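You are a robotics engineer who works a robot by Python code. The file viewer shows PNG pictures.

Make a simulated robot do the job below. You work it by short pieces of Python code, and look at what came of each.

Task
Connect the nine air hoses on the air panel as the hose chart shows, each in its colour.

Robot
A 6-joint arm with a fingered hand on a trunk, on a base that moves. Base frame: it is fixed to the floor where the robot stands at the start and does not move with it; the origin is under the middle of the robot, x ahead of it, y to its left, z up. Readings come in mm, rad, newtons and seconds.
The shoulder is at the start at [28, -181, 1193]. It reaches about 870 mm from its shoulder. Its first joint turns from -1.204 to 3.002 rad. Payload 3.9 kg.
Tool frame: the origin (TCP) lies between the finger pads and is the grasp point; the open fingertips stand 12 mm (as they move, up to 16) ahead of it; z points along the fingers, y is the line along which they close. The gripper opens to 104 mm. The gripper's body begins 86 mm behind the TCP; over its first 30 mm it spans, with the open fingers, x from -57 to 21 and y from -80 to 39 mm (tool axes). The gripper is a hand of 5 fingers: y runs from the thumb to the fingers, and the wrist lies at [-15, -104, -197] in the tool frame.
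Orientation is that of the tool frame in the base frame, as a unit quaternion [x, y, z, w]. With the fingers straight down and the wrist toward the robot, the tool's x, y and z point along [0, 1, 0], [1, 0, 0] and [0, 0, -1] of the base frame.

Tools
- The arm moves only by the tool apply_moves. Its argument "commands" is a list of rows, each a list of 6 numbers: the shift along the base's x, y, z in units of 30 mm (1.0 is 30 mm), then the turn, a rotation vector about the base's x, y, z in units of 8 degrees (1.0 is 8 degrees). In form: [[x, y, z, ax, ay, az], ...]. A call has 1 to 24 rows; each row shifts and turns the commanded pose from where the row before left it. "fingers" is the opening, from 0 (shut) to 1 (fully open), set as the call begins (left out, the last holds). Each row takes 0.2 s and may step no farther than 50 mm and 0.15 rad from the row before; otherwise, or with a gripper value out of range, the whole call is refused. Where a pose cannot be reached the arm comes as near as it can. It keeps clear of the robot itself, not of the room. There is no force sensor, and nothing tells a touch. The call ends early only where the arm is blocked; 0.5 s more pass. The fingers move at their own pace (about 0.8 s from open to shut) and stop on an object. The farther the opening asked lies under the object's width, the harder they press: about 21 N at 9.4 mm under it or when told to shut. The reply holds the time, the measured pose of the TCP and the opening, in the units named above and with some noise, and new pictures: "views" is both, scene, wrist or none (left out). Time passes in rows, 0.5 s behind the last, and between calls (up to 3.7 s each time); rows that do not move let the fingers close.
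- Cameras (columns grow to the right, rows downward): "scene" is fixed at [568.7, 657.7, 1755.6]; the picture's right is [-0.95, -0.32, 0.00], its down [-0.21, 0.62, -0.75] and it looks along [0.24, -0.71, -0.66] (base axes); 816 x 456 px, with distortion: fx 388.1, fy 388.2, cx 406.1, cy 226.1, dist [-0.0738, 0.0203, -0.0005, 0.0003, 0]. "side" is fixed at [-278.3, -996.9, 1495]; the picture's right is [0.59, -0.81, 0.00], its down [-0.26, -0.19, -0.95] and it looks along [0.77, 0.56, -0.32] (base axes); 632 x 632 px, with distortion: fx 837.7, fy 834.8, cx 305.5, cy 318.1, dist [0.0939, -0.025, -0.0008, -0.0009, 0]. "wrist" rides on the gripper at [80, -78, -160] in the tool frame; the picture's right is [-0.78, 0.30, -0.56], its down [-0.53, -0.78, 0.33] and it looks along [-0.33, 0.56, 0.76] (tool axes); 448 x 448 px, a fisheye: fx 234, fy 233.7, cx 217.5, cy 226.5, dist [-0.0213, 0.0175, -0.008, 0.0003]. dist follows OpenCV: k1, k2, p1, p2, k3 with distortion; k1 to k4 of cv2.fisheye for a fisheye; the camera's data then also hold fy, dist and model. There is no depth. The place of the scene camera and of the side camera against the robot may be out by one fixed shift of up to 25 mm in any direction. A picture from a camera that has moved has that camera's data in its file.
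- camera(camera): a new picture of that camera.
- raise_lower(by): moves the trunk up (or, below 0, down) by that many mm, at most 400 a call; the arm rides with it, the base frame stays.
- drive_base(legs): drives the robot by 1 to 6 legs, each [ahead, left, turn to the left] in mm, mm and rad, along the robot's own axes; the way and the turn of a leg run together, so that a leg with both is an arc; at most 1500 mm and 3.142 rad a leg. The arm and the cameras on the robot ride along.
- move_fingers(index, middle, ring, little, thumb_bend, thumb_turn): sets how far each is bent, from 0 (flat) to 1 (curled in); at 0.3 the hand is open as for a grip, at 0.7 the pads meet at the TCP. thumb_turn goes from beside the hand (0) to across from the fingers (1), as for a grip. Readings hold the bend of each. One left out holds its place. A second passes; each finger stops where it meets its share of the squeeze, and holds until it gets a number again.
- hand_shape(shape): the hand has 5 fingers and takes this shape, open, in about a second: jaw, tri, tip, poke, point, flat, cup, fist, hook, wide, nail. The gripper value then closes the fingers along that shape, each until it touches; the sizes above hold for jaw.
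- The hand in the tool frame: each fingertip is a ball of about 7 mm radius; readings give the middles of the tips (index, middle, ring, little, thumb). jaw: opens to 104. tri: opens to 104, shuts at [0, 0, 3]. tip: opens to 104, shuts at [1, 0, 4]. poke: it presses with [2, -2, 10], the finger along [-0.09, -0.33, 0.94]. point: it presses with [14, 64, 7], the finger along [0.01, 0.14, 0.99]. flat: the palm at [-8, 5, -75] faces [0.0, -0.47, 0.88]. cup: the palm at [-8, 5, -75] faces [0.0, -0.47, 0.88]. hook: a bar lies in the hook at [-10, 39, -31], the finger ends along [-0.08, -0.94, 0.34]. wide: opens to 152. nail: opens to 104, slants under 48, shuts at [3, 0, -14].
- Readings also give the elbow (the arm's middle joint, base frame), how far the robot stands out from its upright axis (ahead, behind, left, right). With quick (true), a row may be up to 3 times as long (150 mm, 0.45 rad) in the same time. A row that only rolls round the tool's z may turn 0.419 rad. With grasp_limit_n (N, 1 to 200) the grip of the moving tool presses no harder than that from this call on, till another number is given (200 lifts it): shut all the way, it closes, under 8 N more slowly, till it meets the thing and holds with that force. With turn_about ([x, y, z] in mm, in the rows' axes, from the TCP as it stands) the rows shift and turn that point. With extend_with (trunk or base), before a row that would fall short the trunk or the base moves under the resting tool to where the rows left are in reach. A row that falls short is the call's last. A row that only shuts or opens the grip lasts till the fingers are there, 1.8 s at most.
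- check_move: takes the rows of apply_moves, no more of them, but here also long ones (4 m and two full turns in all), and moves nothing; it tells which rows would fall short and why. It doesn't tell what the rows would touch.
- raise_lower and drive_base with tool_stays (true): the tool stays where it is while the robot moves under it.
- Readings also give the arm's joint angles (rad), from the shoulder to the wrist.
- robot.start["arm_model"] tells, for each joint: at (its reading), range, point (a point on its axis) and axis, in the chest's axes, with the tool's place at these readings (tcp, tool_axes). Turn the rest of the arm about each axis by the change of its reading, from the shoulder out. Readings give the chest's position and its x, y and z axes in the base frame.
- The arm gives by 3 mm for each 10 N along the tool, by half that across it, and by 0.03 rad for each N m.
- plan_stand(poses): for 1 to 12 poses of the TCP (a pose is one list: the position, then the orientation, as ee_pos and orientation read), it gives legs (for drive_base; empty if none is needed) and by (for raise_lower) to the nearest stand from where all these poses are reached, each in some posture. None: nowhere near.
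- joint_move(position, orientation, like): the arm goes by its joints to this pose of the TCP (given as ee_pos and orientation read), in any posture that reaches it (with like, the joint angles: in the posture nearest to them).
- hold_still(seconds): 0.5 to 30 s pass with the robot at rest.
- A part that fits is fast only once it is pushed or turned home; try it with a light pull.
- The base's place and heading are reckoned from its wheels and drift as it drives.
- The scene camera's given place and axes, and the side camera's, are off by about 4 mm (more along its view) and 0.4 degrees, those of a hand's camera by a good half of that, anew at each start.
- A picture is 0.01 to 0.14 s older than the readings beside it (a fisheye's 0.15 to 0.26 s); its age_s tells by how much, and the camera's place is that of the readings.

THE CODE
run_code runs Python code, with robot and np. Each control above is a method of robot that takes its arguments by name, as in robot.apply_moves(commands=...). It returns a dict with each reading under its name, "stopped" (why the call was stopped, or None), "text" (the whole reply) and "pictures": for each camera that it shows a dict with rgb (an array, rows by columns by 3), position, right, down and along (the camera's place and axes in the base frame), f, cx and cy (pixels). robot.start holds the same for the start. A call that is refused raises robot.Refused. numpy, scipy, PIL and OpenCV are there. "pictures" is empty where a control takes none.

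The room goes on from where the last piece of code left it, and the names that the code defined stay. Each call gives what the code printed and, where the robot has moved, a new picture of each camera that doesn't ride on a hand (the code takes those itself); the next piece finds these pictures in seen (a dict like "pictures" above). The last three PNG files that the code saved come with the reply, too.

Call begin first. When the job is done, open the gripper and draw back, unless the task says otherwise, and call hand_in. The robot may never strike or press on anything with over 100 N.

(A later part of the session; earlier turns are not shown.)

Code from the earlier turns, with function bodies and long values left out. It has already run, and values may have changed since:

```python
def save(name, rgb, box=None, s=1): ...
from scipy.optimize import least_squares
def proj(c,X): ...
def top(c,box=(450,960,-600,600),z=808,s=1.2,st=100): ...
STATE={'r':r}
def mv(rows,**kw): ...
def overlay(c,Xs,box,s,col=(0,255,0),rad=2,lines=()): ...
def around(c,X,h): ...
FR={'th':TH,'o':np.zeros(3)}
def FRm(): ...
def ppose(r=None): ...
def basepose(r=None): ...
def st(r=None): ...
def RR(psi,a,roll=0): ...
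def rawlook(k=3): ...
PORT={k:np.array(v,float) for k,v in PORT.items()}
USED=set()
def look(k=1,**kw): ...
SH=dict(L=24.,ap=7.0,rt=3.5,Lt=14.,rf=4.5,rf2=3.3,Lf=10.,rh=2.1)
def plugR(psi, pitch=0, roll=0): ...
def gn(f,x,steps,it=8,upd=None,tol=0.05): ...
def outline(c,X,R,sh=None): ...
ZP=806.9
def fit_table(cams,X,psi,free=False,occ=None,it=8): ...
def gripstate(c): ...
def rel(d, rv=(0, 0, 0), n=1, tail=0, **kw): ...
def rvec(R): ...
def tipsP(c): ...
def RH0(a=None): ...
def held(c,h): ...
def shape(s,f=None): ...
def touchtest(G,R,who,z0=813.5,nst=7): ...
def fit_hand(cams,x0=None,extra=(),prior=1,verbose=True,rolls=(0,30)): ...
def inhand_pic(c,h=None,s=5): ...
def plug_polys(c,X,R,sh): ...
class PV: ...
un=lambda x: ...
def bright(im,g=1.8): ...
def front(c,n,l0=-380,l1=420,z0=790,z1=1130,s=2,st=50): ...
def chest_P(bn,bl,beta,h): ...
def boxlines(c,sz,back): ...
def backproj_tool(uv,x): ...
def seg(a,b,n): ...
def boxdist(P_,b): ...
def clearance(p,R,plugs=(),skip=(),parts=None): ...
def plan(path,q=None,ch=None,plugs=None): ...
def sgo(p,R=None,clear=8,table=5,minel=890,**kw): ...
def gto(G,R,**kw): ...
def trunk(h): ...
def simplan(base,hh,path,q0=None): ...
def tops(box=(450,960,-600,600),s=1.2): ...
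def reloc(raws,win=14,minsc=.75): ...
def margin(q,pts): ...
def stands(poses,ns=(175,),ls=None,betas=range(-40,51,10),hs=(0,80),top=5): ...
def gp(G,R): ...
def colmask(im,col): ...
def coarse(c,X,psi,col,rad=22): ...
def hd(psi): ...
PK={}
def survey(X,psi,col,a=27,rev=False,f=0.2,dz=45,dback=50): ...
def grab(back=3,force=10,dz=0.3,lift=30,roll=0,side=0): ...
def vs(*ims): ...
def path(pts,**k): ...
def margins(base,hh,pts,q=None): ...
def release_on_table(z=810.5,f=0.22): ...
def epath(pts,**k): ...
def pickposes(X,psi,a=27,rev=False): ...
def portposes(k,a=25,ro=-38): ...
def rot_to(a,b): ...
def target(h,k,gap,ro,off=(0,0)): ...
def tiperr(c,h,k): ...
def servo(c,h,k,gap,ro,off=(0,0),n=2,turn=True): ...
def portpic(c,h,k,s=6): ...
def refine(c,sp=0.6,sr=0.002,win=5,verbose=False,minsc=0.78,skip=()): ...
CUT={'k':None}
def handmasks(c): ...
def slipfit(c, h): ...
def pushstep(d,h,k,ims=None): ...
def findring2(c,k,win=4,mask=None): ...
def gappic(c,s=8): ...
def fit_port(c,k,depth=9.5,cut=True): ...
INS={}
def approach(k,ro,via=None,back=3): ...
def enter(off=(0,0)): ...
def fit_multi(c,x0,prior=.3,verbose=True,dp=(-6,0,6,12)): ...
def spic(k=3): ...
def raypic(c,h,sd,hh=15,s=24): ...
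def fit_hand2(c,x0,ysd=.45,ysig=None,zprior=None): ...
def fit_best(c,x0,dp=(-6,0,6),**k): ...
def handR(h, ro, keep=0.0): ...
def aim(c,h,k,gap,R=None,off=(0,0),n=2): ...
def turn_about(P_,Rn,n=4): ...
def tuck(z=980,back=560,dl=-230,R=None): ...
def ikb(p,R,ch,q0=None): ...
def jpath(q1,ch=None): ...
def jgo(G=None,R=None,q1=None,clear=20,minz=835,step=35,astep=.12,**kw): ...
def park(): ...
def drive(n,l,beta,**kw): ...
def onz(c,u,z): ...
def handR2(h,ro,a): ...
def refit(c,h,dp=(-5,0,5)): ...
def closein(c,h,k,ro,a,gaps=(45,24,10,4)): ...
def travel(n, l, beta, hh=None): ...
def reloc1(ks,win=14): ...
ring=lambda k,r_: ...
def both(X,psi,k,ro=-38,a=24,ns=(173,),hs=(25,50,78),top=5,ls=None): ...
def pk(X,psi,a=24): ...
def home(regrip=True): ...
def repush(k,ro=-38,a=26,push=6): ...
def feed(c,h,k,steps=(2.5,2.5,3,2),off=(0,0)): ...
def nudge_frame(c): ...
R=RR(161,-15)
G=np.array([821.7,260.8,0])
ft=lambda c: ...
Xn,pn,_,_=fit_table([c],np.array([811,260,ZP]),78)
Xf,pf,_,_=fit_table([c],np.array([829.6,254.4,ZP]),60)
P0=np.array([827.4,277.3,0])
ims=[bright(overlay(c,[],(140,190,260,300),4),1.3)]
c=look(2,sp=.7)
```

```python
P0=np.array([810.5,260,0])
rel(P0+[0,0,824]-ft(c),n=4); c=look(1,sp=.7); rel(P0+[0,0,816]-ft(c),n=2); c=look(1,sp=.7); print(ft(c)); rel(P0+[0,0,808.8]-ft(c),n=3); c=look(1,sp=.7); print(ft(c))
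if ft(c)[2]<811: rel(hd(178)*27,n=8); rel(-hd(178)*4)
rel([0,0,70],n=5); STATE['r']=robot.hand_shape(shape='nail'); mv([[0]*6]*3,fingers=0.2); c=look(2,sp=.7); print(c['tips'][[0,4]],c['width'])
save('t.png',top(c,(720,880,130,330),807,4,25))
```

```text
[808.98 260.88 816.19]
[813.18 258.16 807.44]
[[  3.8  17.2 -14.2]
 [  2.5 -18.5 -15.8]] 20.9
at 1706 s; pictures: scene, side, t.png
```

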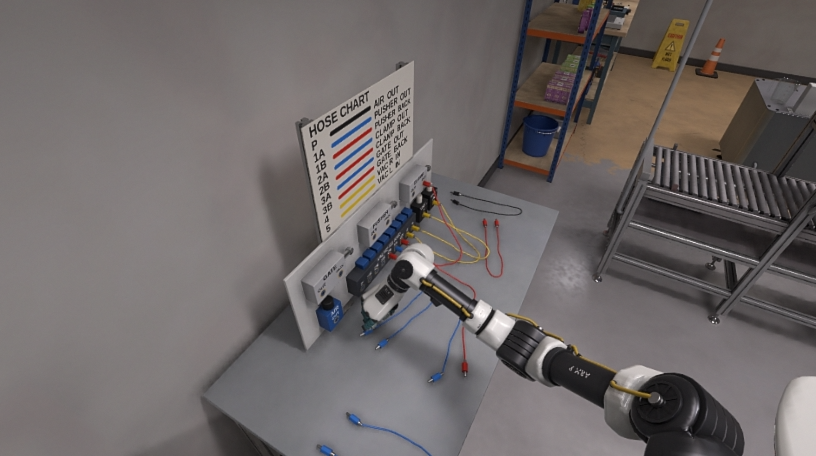

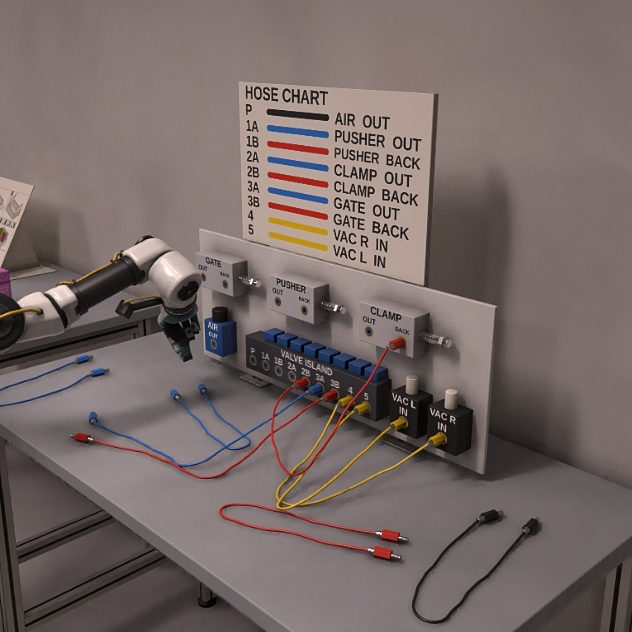

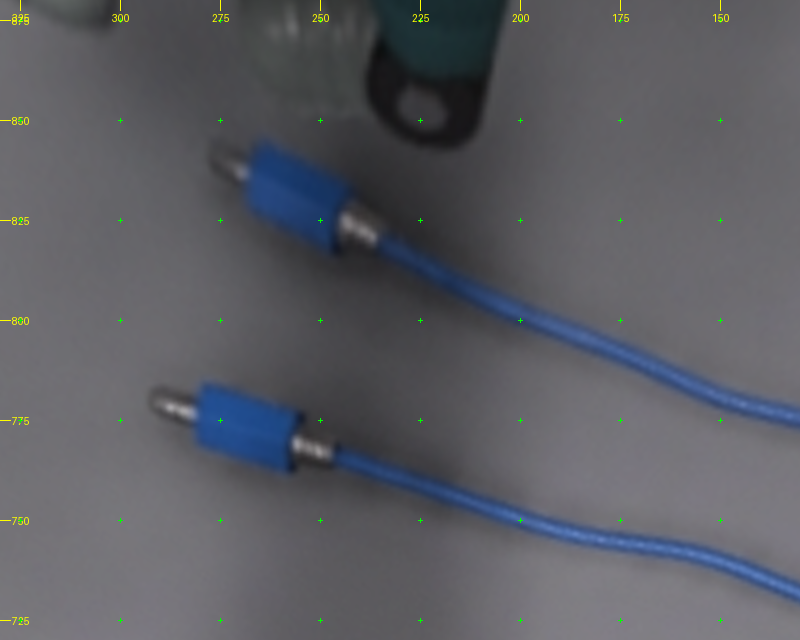

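```python
X=[830,255]
print(clearance(*gp([828.5,252.4,807],RR(60,24)),USED,skip=('table',))[:3],clearance(*gp([828.5,252.4,840],RR(60,24)),USED,skip=('table',))[:3])
pts=pk(X,60)+[([790,200,880],RR(30,26))]
for b in [(171,592,8),(171,520,15),(171,480,20)]: print(b,margins(b,50,pts))
sgo([780,250,930],ppose()[1]); trunk(60); epath([([775,240,945],RR(110,0)),([770,220,945],RR(60,20))])
drive(171,520,14); reloc([rawlook(1)]); print(basepose())
TILT=24.
im=survey(X,60,'blue',a=24); save('a.png',im); st()
```

```text
[(33.4, 'index', 'valve'), (40.4, 'curled', 'valve'), (52.4, 'index', 'air')] [(33.4, 'index', 'valve'), (36.3, 'curled', 'valve'), (48.4, 'index', 'air')]
(171, 592, 8) ['2.1[0.4, 0.6, 1.5, 0.5, -1.1, 0.8]', '2.4[0.4, 0.6, 1.4, 0.5, -1.0, 0.7]', '2.0[0.5, 0.4, 1.2, 0.3, -0.9, 0.7]', '2.5[0.3, 0.5, 1.5, -0.0, -1.2, 1.3]']
(171, 520, 15) ['1.9[0.2, 0.7, 1.7, 0.4, -1.1, 1.0]', '2.2[0.2, 0.6, 1.6, 0.4, -1.0, 1.0]', '2.2[0.3, 0.4, 1.4, 0.2, -0.9, 0.9]', '2.3[0.2, 0.5, 1.7, -0.1, -1.3, 1.5]']
(171, 480, 20) ['1.6[0.1, 0.8, 1.8, 0.4, -1.1, 1.2]', '2.0[0.1, 0.7, 1.7, 0.3, -1.0, 1.2]', '2.2[0.2, 0.4, 1.4, 0.2, -0.9, 1.0]', '2.3[0.1, 0.5, 1.7, -0.1, -1.3, 1.6]']
base [166.1 516.4  14. ]
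reloc [ 0.37 -0.47] 0.0 [6] maxres 0.1
reloc [-0.01  0.  ] 0.0 [6] maxres 0.1
(np.float64(166.46214913916447), np.float64(515.9641674599536), np.float64(13.99892752736728))
plug [829.45 254.55 806.9 ] 62.3 score 0.99 rms [4.0] | free [829.68 254.53 806.5 ] 62.4 [ 0.24 -4.73] rings 6
tcp [801.78 213.02 838.9 ] w 20.9 q [ 0.23  0.55  1.51  0.35 -0.99  0.92] elbow [355.64 199.08 982.4 ] trunk -359.0
at 1716 s; pictures: scene, side, a.png
```

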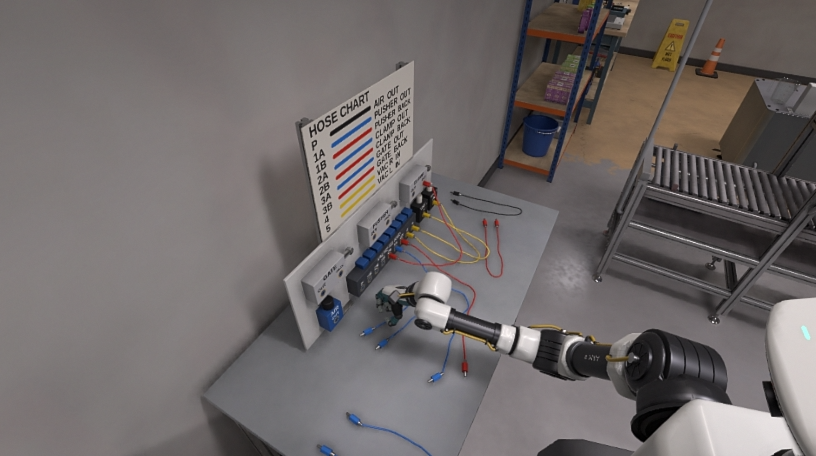

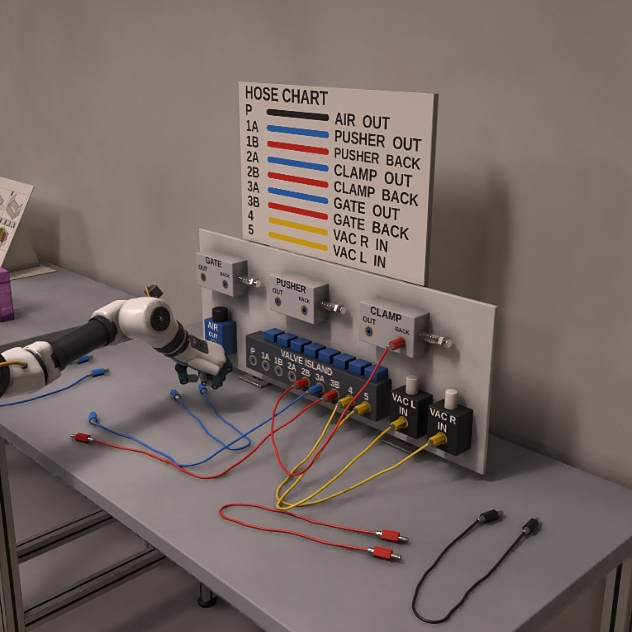

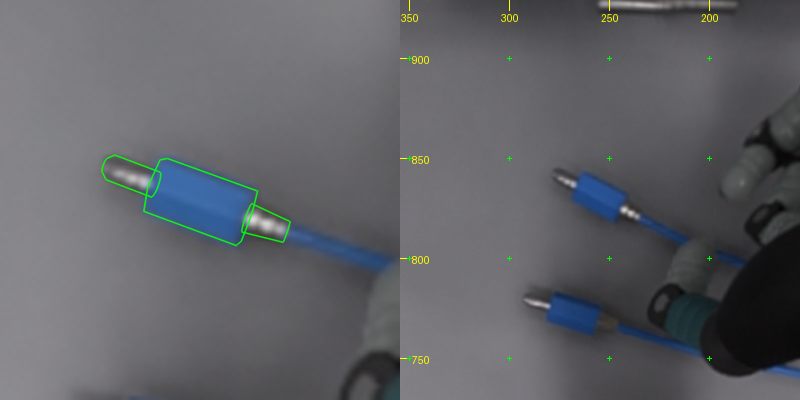

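```python
save('a.png',grab(back=3,force=10)); c=PK['c2']; h=refit(c,dict(x=[3,0,-1,0,0,0]))
K='2A'; RO=-38
pts=[([815,265,900],RR(48,28)),([795,250,1000],RR(22,40)),([770,200,980],RR(0,36)),([775,150,920],RR(-5,28))]
print(margins(basepose(),60,pts)); path(pts,step=12); st()
save('t.png',tops((500,920,-100,450),1.3))
```

```text
tips before [[ -1.   -18.76   1.28]
 [ -2.9   16.94   2.12]] after [ -2.1  -13.62   0.86  -2.66  11.98   3.16] w 10.8
width 10.4
fit [ 2.1  0.1 -3.7  5.4  3.6 -9.5] [3.62, 3.64, 3.65] tip spread [0.  0.3 0.1]
['2.1[0.3, 0.4, 1.6, 0.0, -1.2, 1.2]', '1.9[0.3, 0.3, 1.8, -0.3, -1.4, 1.6]', '1.8[0.4, 0.3, 1.7, -0.5, -1.6, 1.9]', '1.9[0.4, 0.4, 1.5, -0.4, -1.6, 1.9]']
tcp [778.48 150.11 906.4 ] w 10.2 q [ 0.38  0.38  1.5  -0.39 -1.59  1.92] elbow [388.58 257.33 974.1 ] trunk -359.0
at 1733 s; pictures: scene, side, a.png, t.png
```

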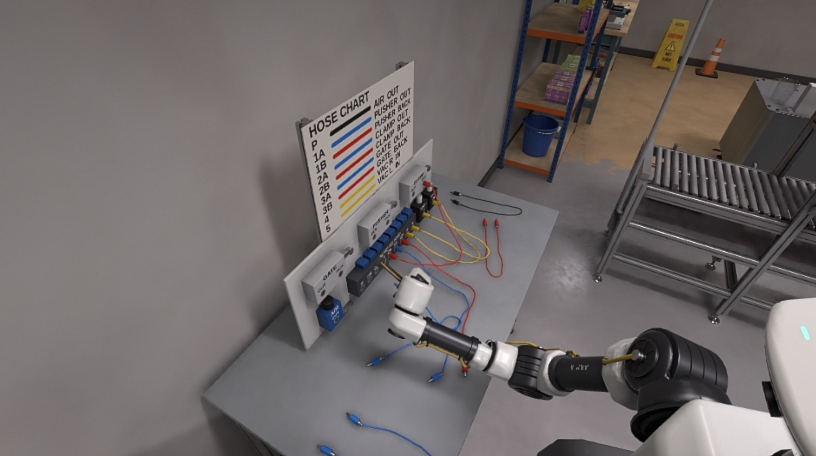

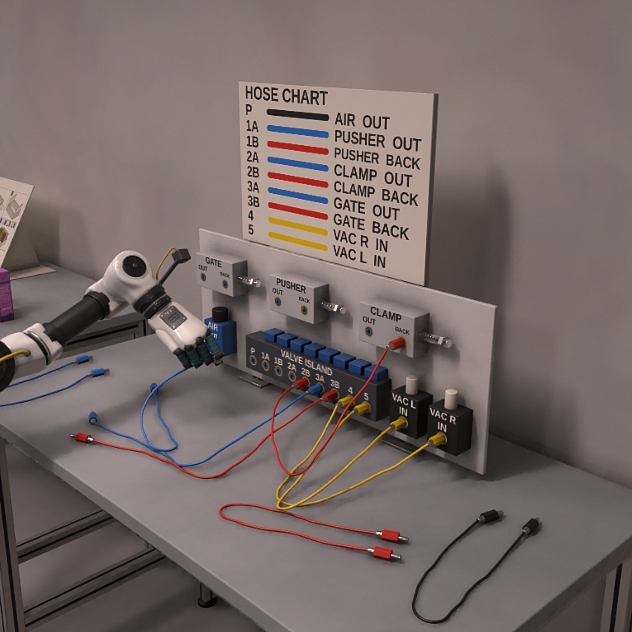

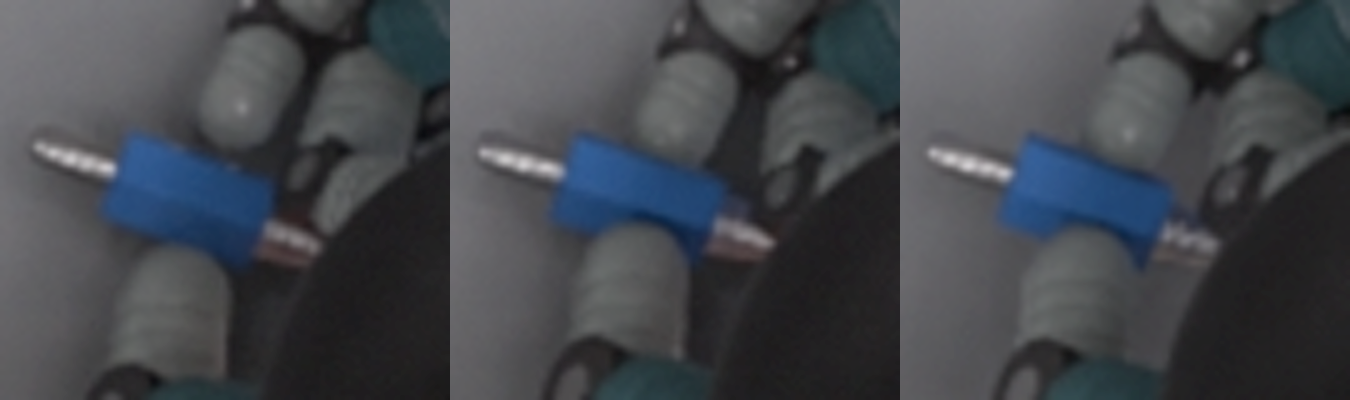

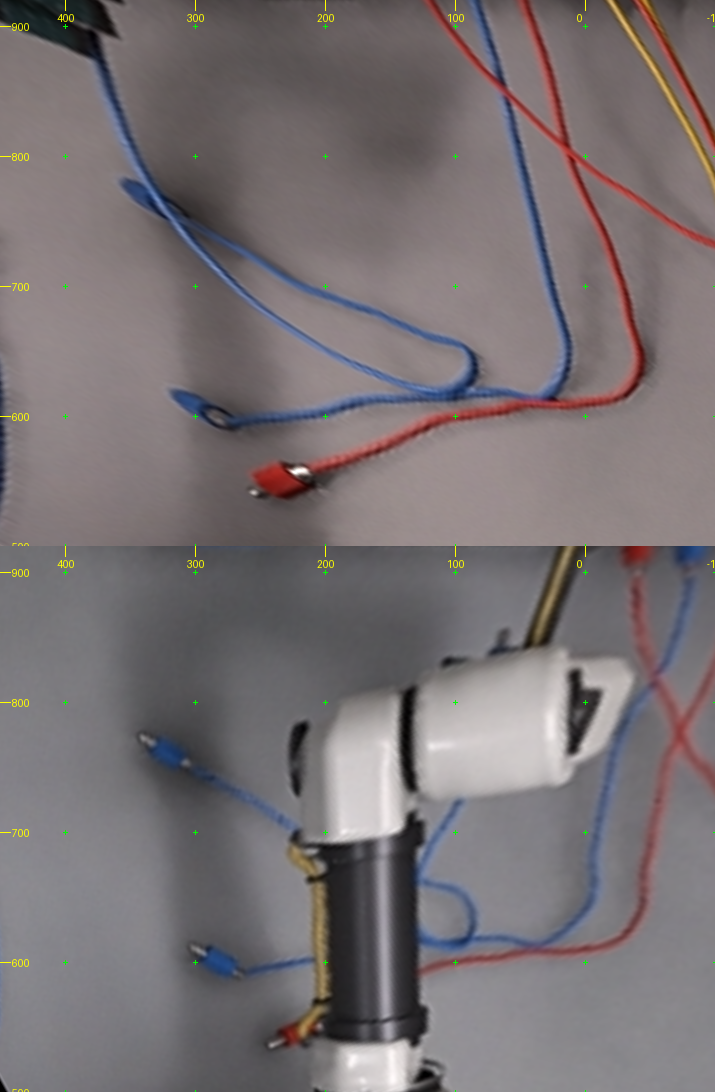

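```python
path([([805,100,890],RR(0,26,-20))],step=12)
drive(173,436,24,tool_stays=True); trunk(50)
path([([805,60,882],RR(0,26,-38))]); reloc([rawlook(1)]); print(basepose())
c=look(2); h=refit(c,h,dp=(-6,0,6,12)); print(tiperr(c,h,K),[o[0] for o in c['ob']],c['width'])
c,h,im=closein(c,h,K,RO,25); save('b.png',im); st(); save('t.png',tops((500,920,-100,450),1.3))
```

```text
base [175.2 439.   23.8]
reloc [ 0.34 -0.92] -0.12 [7] maxres 0.21
reloc [ 0.01 -0.  ] 0.0 [7] maxres 0.24
(np.float64(176.3453642575994), np.float64(439.08896006150985), np.float64(23.681570156981742))
fit [  2.2  -0.   -3.3   1.7  -0.2 -10.6] [4.01, 4.03, 4.05, 4.14] tip spread [0.  0.1 0.1 0. ]
(array([-61.87,   0.83,   2.71]), array([2.28, 0.39])) ['PO', 'PB', '1A', '1B', '2A'] 11.149999999999999
clear at home [(5.5, 'thumb', 'valve'), (7.3, 'index', 'valve')] plug axis [1.   0.01 0.01]
fit [  2.2   0.   -3.3   0.4   0.3 -11.9] [3.06, 3.13, 3.14] tip spread [0.  1.2 1.3]
45 err [-45.57  -0.08   1.41] [-0.17  1.78] rings 6 w 11.1
fit [ 2.2 -0.  -3.8  2.5 -0.3 -6.3] [2.88, 2.89, 2.9] tip spread [0.  0.4 0.1]
24 err [-22.96   0.18  -0.07] [1.09 0.2 ] rings 6 w 10.5
fit [ 1.7  0.  -4.1  1.7  0.  -9.7] [3.07, 3.07, 3.08] tip spread [0.  0.3 0.1]
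10 err [-11.23   0.76   0.25] [0.63 0.43] rings 5 w 11.0
fit [  1.7   0.1  -3.9   1.7  -0.1 -10.3] [6.23] tip spread [0.]
4 err [-3.71 -0.64 -0.6 ] [0.58 0.33] rings 3 w 11.0
tcp [866.97  50.64 865.25] w 11.0 q [ 0.51  0.4   0.76 -1.08 -1.31  2.17] elbow [468.59 228.11 989.55] trunk -349.0
at 1751 s; pictures: scene, side, b.png, t.png
```

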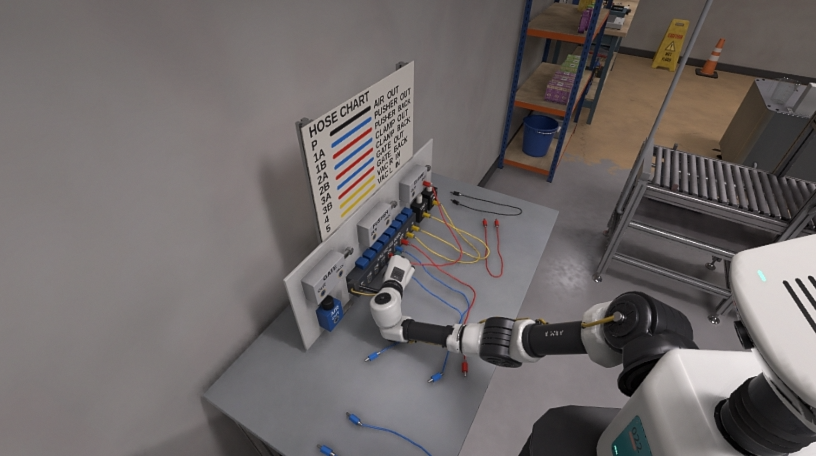

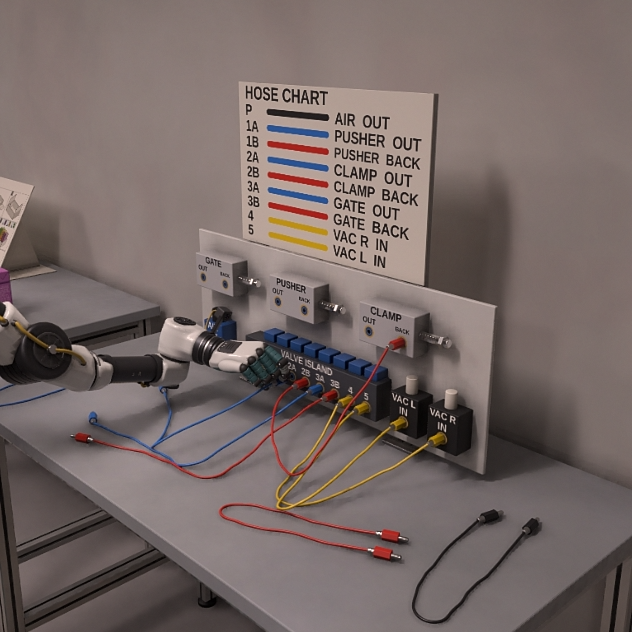

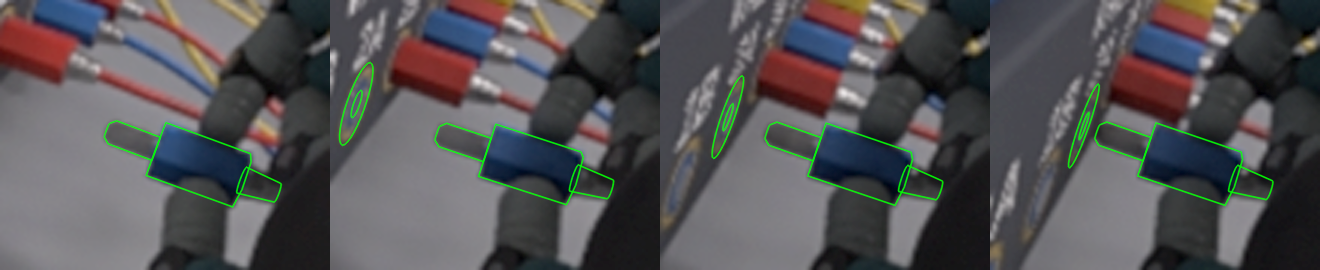

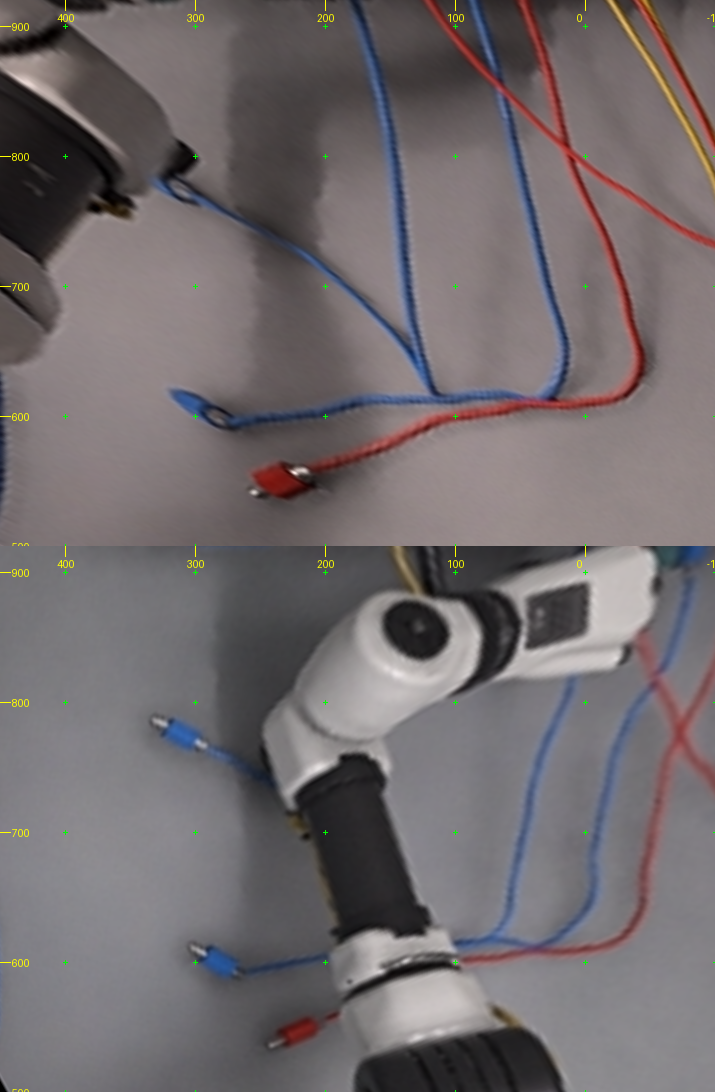

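```python
c,hs,im=feed(c,h,K,off=(0,0)); save('b.png',im)
if INS['in'] and INS['d']>5.5: save('a.png',home()); st(); FR['o'][2]=0
save('t.png',tops((500,920,-100,450),1.3))
```

```text
cmd [2.9 0.5 0.5] rigid tip [-0.46 -0.39 -0.4 ] | seen tip [-0.57 -0.36 -0.35] ang [0.73 0.47] slip [-0.1 -0.  -0.   0.   0.2  0.8] w 11.0 rings 3
cmd [2.5 0.  0. ] rigid tip [ 1.41 -1.39  0.04] | seen tip [ 1.22 -1.59 -0.06] ang [-0.05  0.11] slip [-0.2  0.1  0.  -0.3 -0.5  1.4] w 11.0 rings 3
cmd [2.5 0.  0. ] rigid tip [ 3.99 -1.82  0.48] | seen tip [ 3.15 -1.24 -0.68] ang [ 1.17 -1.34] slip [-0.8  0.5 -0.1  1.4 -1.  -2.8] w 10.4 rings 3
cmd [3.  1.1 0. ] rigid tip [ 6.   -0.58  0.54] | seen tip [ 4.66 -0.18 -0.45] ang [ 0.42 -1.77] slip [-1.3  0.3  0.3  1.2 -1.8 -3.9] w 10.2 rings 1
cmd [ 2.   0.2 -0.2] rigid tip [ 7.87 -0.98 -0.34] | seen tip [ 6.44 -2.66 -2.18] ang [-3.02 -2.82] slip [-1.4  0.2 -0.3 -0.9 -4.8 -2.2] w 10.2 rings 1
in True 6.437692729802961
 regrip depth 6.8 g [-2.3  0.3  3. ]
 depth 7.3 grip [-3.4  0.7  1. ] lag 1.8 w 9.4
 depth 8.8 grip [-3.6  0.3  0.8] lag 2.3 w 9.3
 depth 11.9 grip [-3.2  1.3  1.1] lag 1.8 w 9.3
 depth 13.5 grip [-3.3  0.8  1.1] lag 3.7 w 9.4
 depth 13.9 grip [-3.2  0.5  0.7] lag 5.5 w 9.5
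 after light pull 13.1
2A FINAL [13.64 -0.23  0.33 -0.67  1.81] 2.7 rings 5
tcp [823.99  71.23 921.05] w 22.0 q [ 0.34  0.42  1.21 -0.99 -1.51  1.94] elbow [429.71 206.48 962.45] trunk -349.0
at 1780 s; pictures: scene, side, a.png, t.png
```

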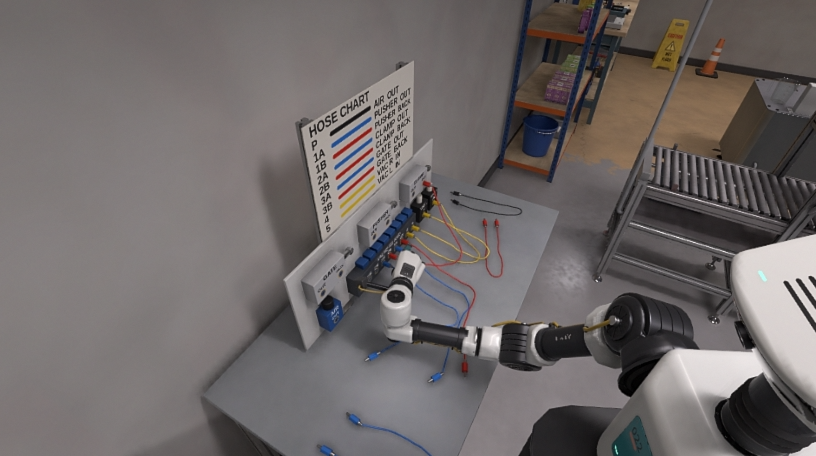

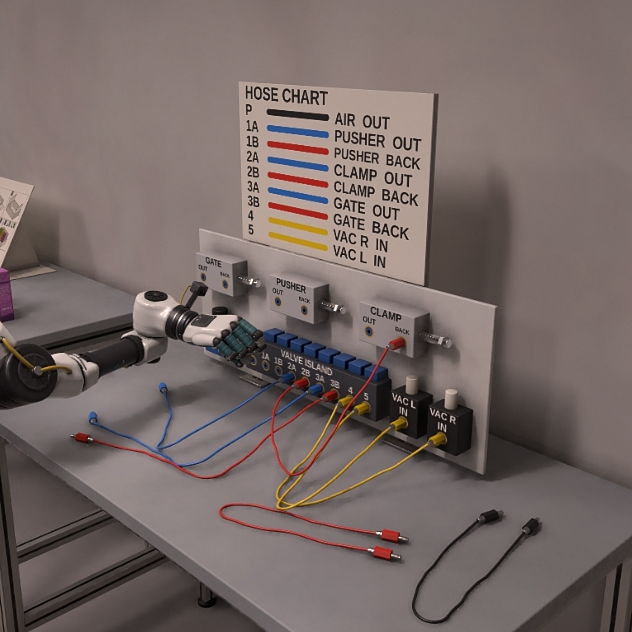

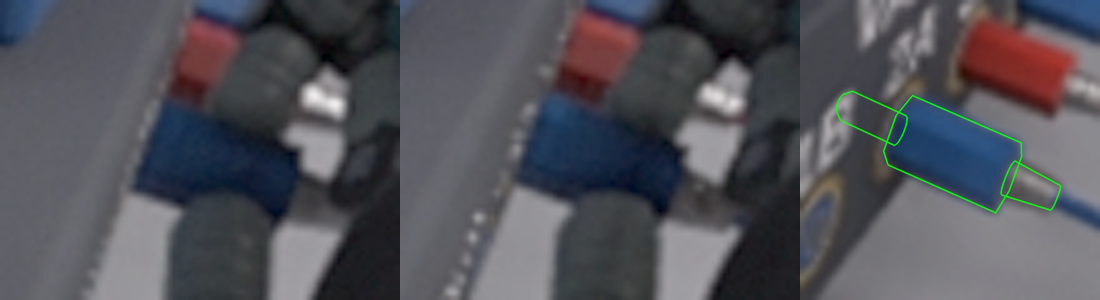

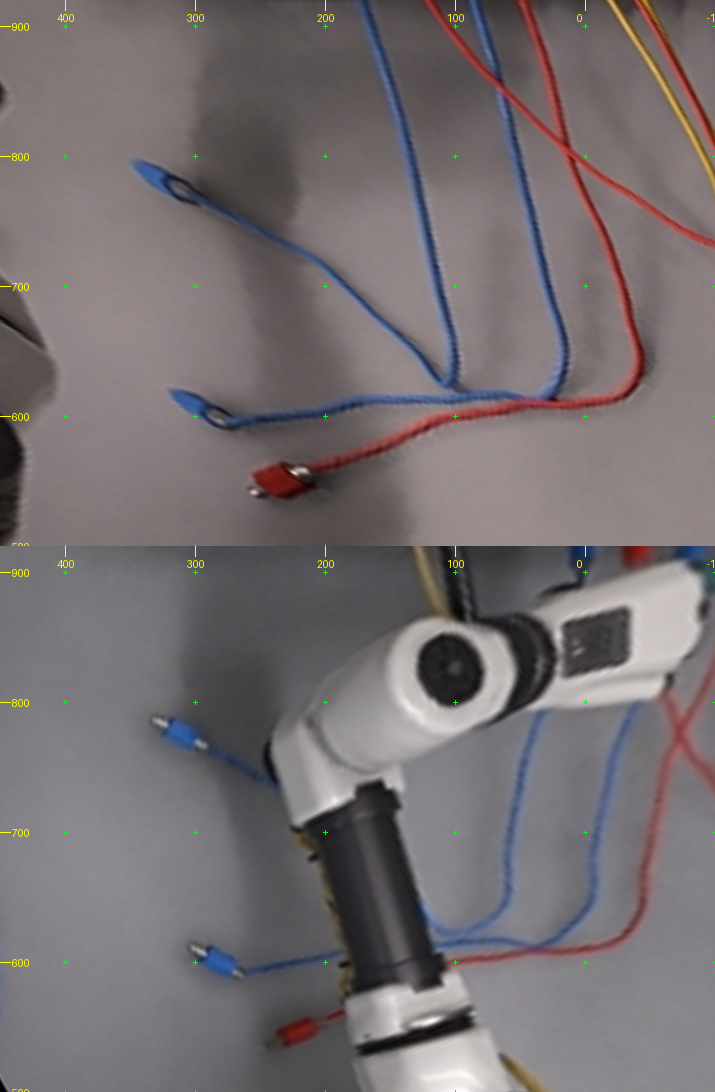

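```python
X=[778,312]
for b in [(160,600,14),(130,600,14),(130,580,17)]: print(b,margins(b,78,pk(X,58)+[([775,280,930],RR(30,28)),([775,250,1080],RR(0,40,-15))]))
travel(135,600,15,78)
jgo([745,270,940],RR(52,20)); reloc([rawlook(1)]); print(basepose())
TILT=24.
im=survey(X,58,'blue',a=24); save('a.png',im); st()
if np.linalg.norm(PK['X'][:2]-X)<12 and abs(PK['psi']-58)<15:
    save('b.png',grab(back=3,force=10)); c=PK['c2']; h=refit(c,dict(x=[3,0,-1,0,0,0]))
```

```text
(160, 600, 14) ['1.6[0.0, 0.7, 1.8, 0.4, -1.0, 1.1]', '2.1[0.0, 0.6, 1.6, 0.3, -0.9, 1.1]', '2.0[0.2, 0.4, 1.4, 0.2, -0.8, 1.0]', '2.5[0.2, 0.5, 1.7, -0.1, -1.3, 1.5]', '2.0[0.4, 0.3, 1.7, -0.7, -1.6, 1.7]']
(130, 600, 14) ['1.9[0.2, 0.7, 1.6, 0.4, -1.0, 1.0]', '2.2[0.2, 0.6, 1.5, 0.4, -0.9, 1.0]', '1.9[0.3, 0.4, 1.3, 0.2, -0.8, 0.9]', '2.4[0.3, 0.4, 1.6, -0.1, -1.3, 1.5]', '1.9[0.5, 0.3, 1.6, -0.7, -1.5, 1.7]']
(130, 580, 17) ['1.7[0.1, 0.7, 1.7, 0.4, -1.0, 1.2]', '2.1[0.1, 0.6, 1.5, 0.3, -0.9, 1.1]', '1.9[0.2, 0.4, 1.3, 0.2, -0.8, 1.0]', '2.5[0.3, 0.5, 1.6, -0.1, -1.3, 1.5]', '2.0[0.5, 0.4, 1.6, -0.7, -1.6, 1.8]']
base [134.9 437.2  15.4]
base [134.7 600.7  15.3]
tcp [678.62 409.63 962.7 ] w 22.0 q [ 0.21  0.21  2.07 -0.17 -1.66  1.03] elbow [303.21 388.82 959.4 ] trunk -376.0
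reloc [-0.27 -0.33] 0.05 [9] maxres 0.11
reloc [-0.    0.01] 0.0 [9] maxres 0.11
(np.float64(134.13922417993976), np.float64(599.7381877404246), np.float64(15.362960202056964))
plug [774.27 313.35 806.9 ] 61.2 score 0.99 rms [4.4] | free [774.84 313.31 805.57] 61.4 [ 0.26 -4.86] rings 5
tcp [752.91 273.42 838.3 ] w 22.0 q [ 0.1   0.64  1.52  0.37 -0.89  1.03] elbow [ 300.88  252.04 1011.4 ] trunk -376.0
tips before [[ -3.42 -17.39   1.22]
 [ -4.36  20.01   1.85]] after [ -1.7  -10.66   1.59  -3.24  14.74   2.93] w 11.3
width 10.4
fit [ 2.3  0.  -3.5  5.4  2.6 -7.7] [3.59, 3.6, 3.6] tip spread [0. 0. 0.]
at 1803 s; pictures: scene, side, a.png, b.png
```

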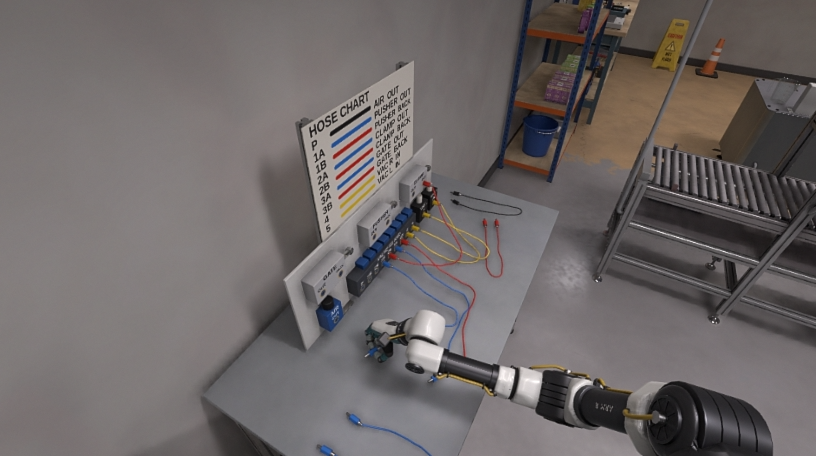

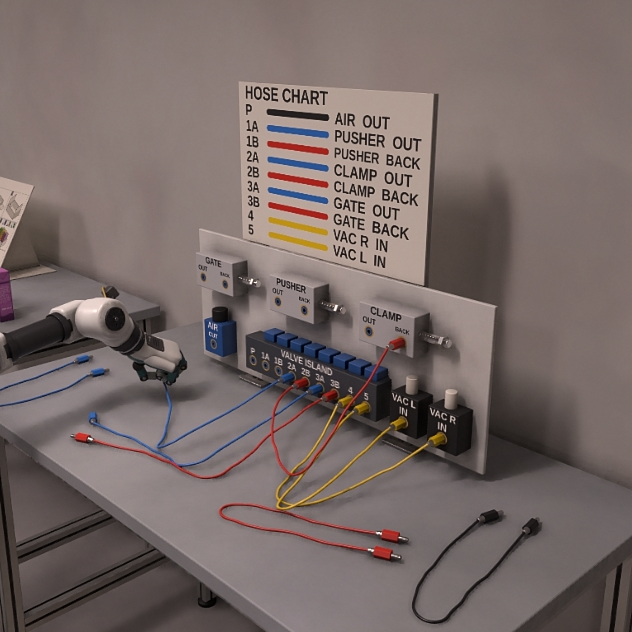

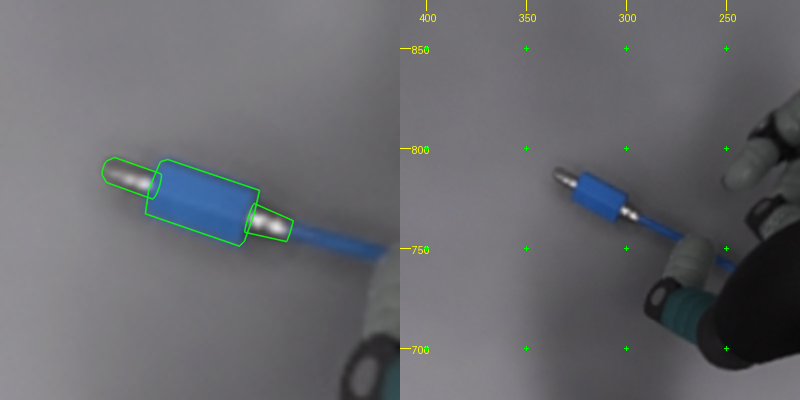

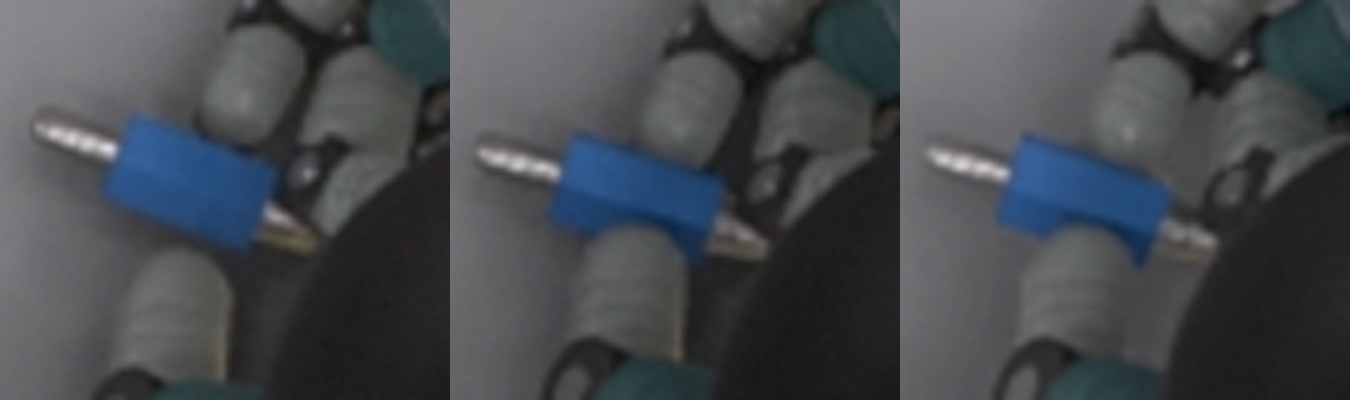

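```python
K='CO'; RO=-30
for ro in (-15,-22,-30,-38): print(ro,clearance(*gp(PORT[K]-[15,0,0],RR(0,25,ro)),USED)[:3])
pts=[([775,290,930],RR(35,30)),([775,240,1080],RR(5,42,-12)),([775,215,1140],RR(0,45,-18))]
print(margins(basepose(),78,pts)); path(pts,step=12)
drive(165,300,17); st()
path([([770,-70,1050],RR(12,28,RO))],step=12); reloc([rawlook(1)]); print(basepose())
drive(167,265,17)
path([([795,-133,1025],RR(0,26,RO))],step=12)
reloc1(['PB','CO']); c=look(2,verbose=True); h=refit(c,h,dp=(-6,0,6,12)); print(tiperr(c,h,K),c['width'])
save('w.png',bright(c['rgb'],1.3),s=2); save('b.png',bright(inhand_pic(c,h),1.3))
```

```text
-15 [(6.1, 'thumb', 'cylc'), (7.1, 'index', 'cylc'), (23.0, 'curled', 'plugCB')]
-22 [(6.1, 'thumb', 'cylc'), (7.1, 'index', 'cylc'), (27.1, 'curled', 'plugCB')]
-30 [(6.1, 'thumb', 'cylc'), (7.1, 'index', 'cylc'), (27.5, 'curled', 'cylc')]
-38 [(6.1, 'thumb', 'cylc'), (7.1, 'index', 'cylc'), (18.0, 'cam', 'cylp')]
['2.6[0.2, 0.5, 1.6, 0.0, -1.2, 1.5]', '2.4[0.4, 0.5, 1.7, -0.5, -1.5, 1.8]', '2.2[0.5, 0.5, 1.7, -0.6, -1.5, 1.7]']
base [164.1 301.3  17.7]
tcp [ 828.58  -61.09 1128.5 ] w 10.3 q [ 0.5   0.52  1.7  -0.56 -1.53  1.72] elbow [ 434.16   30.22 1028.9 ] trunk -376.0
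too few rings [[('PB', array([ 25.35, 278.37])), ('CO', array([138.11, 218.24]))]]
(np.float64(164.12476891386234), np.float64(301.2745097040345), np.float64(17.71208716209334))
base [167.3 265.9  16.9]
PB False None [-35.45 369.37]
CO False (array([102.04, 232.66]), 0.8335518836975098, array([ 895.  , -126.42, 1016.92])) [106.37 231.4 ]
shift [-1.94 -4.04] [-0.  0.]
rings [('CO', 0.86)] shift [-0.01 -0.01  0.01] [ 0. -0. -0.] max res 0.0
fit [ 2.5  0.  -2.   3.8  7.1 -7. ] [6.06, 6.08, 6.18, 6.42] tip spread [0.  0.1 4.1 0.1]
(array([-74.12,  -2.68,  10.41]), array([7.64, 5.95])) 10.3
at 1822 s; pictures: scene, side, w.png, b.png
```

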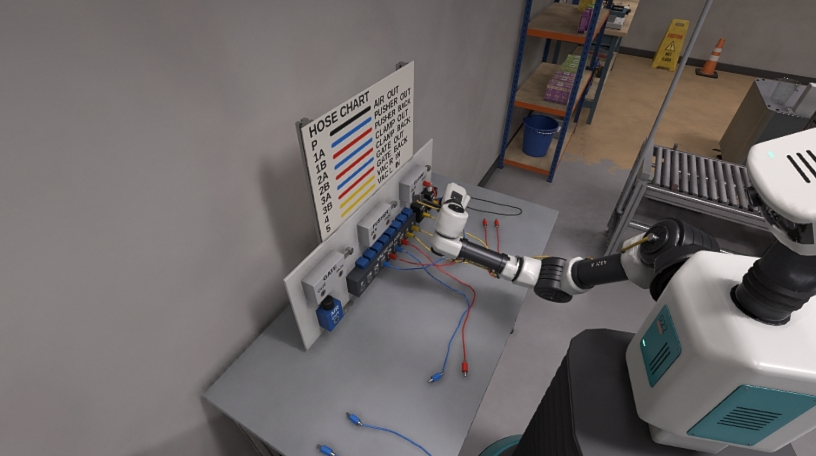

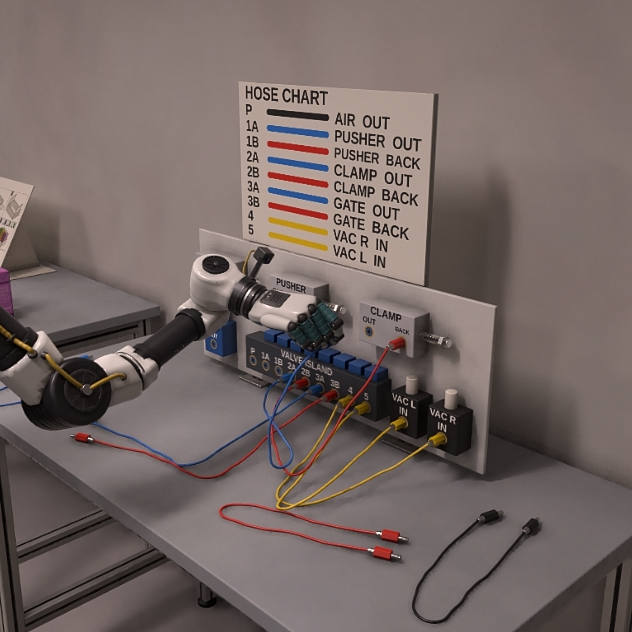

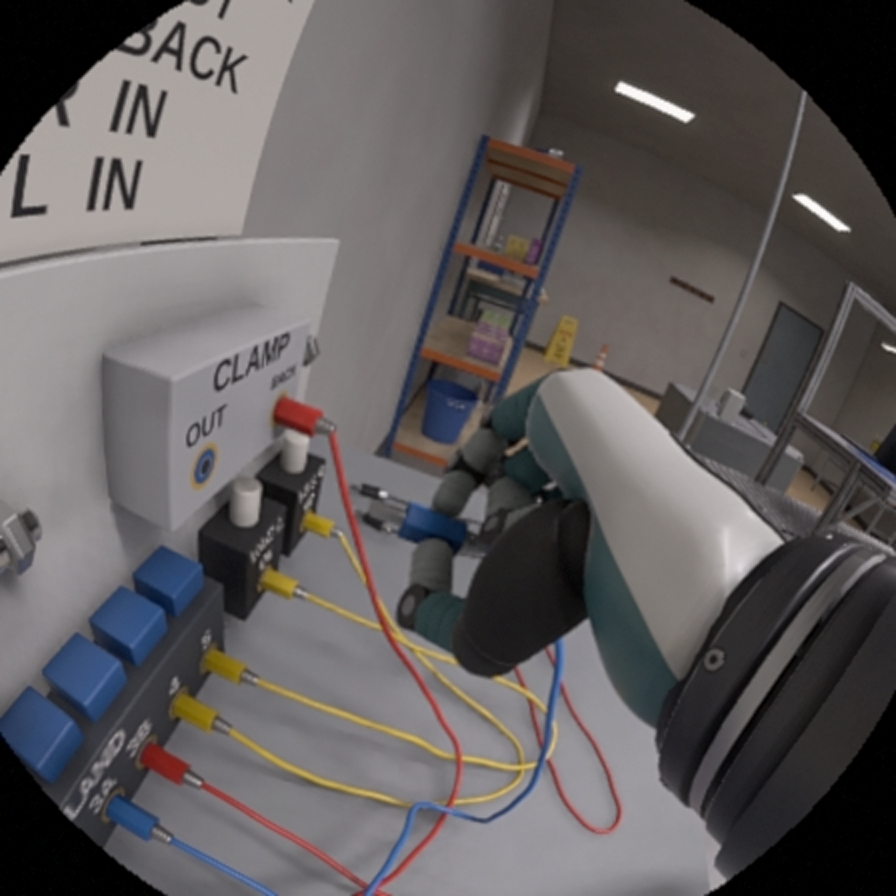

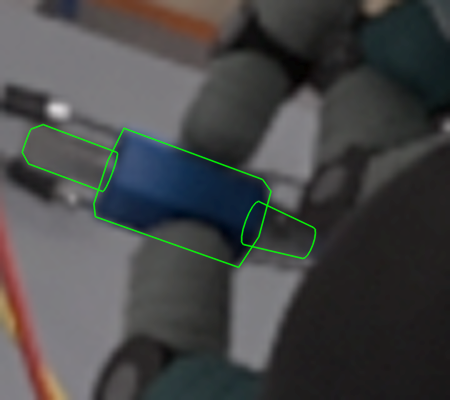

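```python
def seen_plug(c,k):
    X0=PORT[k]-[12,0,0]; u=proj(c,X0)[0]
    if np.hypot(u[0]-217,u[1]-226)>225 or min(u)<14 or max(u)>434: return None
    d=X0-c['position']; d/=np.linalg.norm(d); e1=np.cross(d,[0,0,1.]); e1/=np.linalg.norm(e1); e2=np.cross(d,e1)
    un=lambda x:(X0+x[0]*e1+x[1]*e2,plugR(0,0,x[2]),SH); best=None; CUT['k']=None; m,g=handmasks(c)
    for ro in (0,20,40):
        x=np.array([0,0,ro],float)
        for blur,pad in ((1.4,4),(.7,3)):
            p=PV(c,*un(x),m,g,blur=blur,pad=pad); x,sd=gn(lambda x:p.res(*un(x))/2,x,[.2,.2,3],it=6,upd=lambda x:p.res(*un(x),upd=True))
        if best is None or p.rms<best[1]: best=(x,p.rms)
    return proj(c,un(best[0])[0])[0],best[1],best[0]
def plugloc(c,ks,apply=True):
    ob=[]
    for k in ks:
        f=seen_plug(c,k)
        if f and f[1]<9 and np.abs(f[2][:2]).max()<4: ob.append((PORT[k]-[12,0,0],f[0],.3)); print(' ',k,f[2].round(1),round(f[1],1),end='')
    ob+=[(PORT[o[0]],o[1],.1) for o in c['ob']]
    s=least_squares(lambda x:np.concatenate([(proj(c,X-x)[0]-u)/w for X,u,w in ob]+[x/3]),[0,0,0.],loss='soft_l1'); d=c['tp']-c['rp']+s.x
    print('\n plugloc extra',s.x.round(2),'total',d.round(2),'maxres',np.abs(s.fun).max().round(1))
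    if apply: FR['o']=FR['o']-FRm()@d
RO=-38
path([([800,-131,1020],RR(0,25,RO))],step=12); c=look(3); plugloc(c,['CB','VL','VR','5','4','3B'])
c=look(2,verbose=True); h=refit(c,h,dp=(-10,-5,0,5)); print(tiperr(c,h,K),c['width'])
save('b.png',np.hstack([bright(inhand_pic(c),1.3),bright(inhand_pic(c,h),1.3)]))
```

```text
CB [-0.8  0.4 -1.2] 5.3  VL [-0.2  0.  26.9] 4.7  VR [ -1.4  -0.1 -13.1] 8.0  5 [-0.2 -0.3 -6.6] 4.2  4 [-0.5  0.5  2.7] 4.5  3B [-0.   0.7 10.9] 7.3
 plugloc extra [ 0.07 -0.29 -0.11] total [-0.33 -0.71  0.29] maxres 2.6
rings [('CO', 0.84)] shift [0.05 0.01 0.03] [ 0. -0.  0.] max res 0.0
fit [ 2.3  0.  -2.7 -1.5 -2.2 -7.3] [4.38, 4.44, 4.47, 4.48] tip spread [0.  3.2 3.3 3.3]
(array([-64.98,  -0.49,   1.04]), array([-1.74, -0.2 ])) 10.7
at 1826 s; pictures: scene, side, b.png
```

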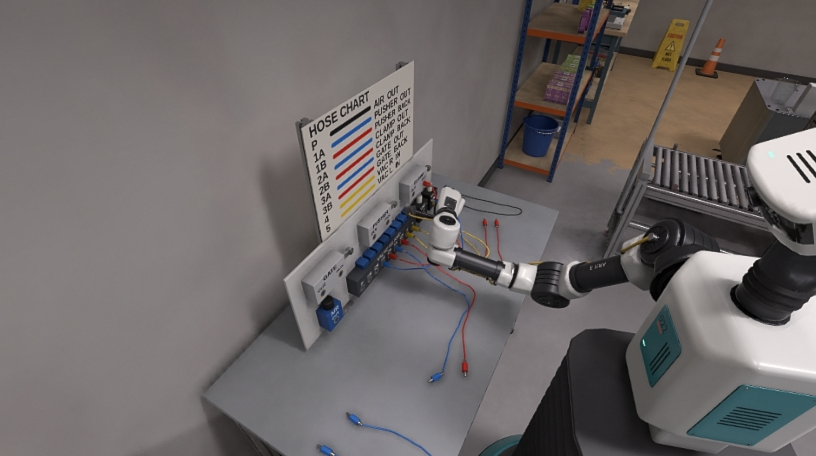

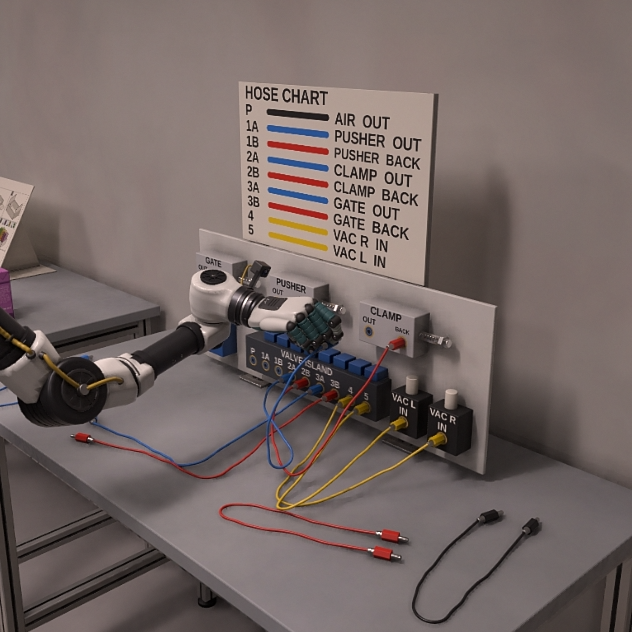

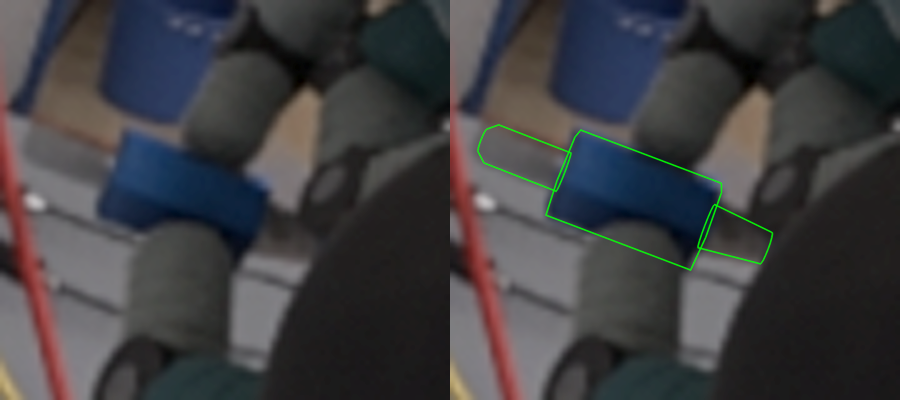

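```python
G2=np.array([790,-228,1080]); R2=RR(-10,24,-60); G=gripstate(c)
print(plan([gp(G+[-20,0,20],ppose()[1]),gp(G2,R2)]))
path([(G+[-20,0,20],ppose()[1]),(G2,R2)],step=10)
c=look(3,verbose=True); INS['G']=(c['tips'][0]+c['tips'][4])/2
hA=fit_hand2(c,[2.3,0,-2.7,-1.5,-3,-7.3]); hB=fit_hand2(c,[2.3,0,-2.7,2.5,7,-7.3]); print(hA['x'],hA['rms'],hB['x'],hB['rms'])
sd=spic(4); X,Rp=held(c,hA)
save('a.png',np.hstack([bright(overlay(sd,[],around(sd,X,22),12,lines=L),1.4) for L in ((),outline(sd,*held(c,hA)),outline(sd,*held(c,hB)))])); save('b.png',np.hstack([bright(inhand_pic(c,x),1.4) for x in (None,hA,hB)]))
```

```text
{'q': array([ 0.48,  0.55,  0.  ,  1.06, -1.24, -1.44,  1.78]), 'elbow': 996, 'clear': (58.6, 'thumb', 'ferCB'), 'table': 197.5, 'q2': 0.4}
rings [] shift [0. 0. 0.] [0. 0. 0.] max res 
[ 2.56 -0.01 -2.6   0.17  1.05 -6.66] 4.93 [ 2.53 -0.01 -2.55 -0.08  0.78 -6.83] 4.89
at 1833 s; pictures: scene, side, a.png, b.png
```

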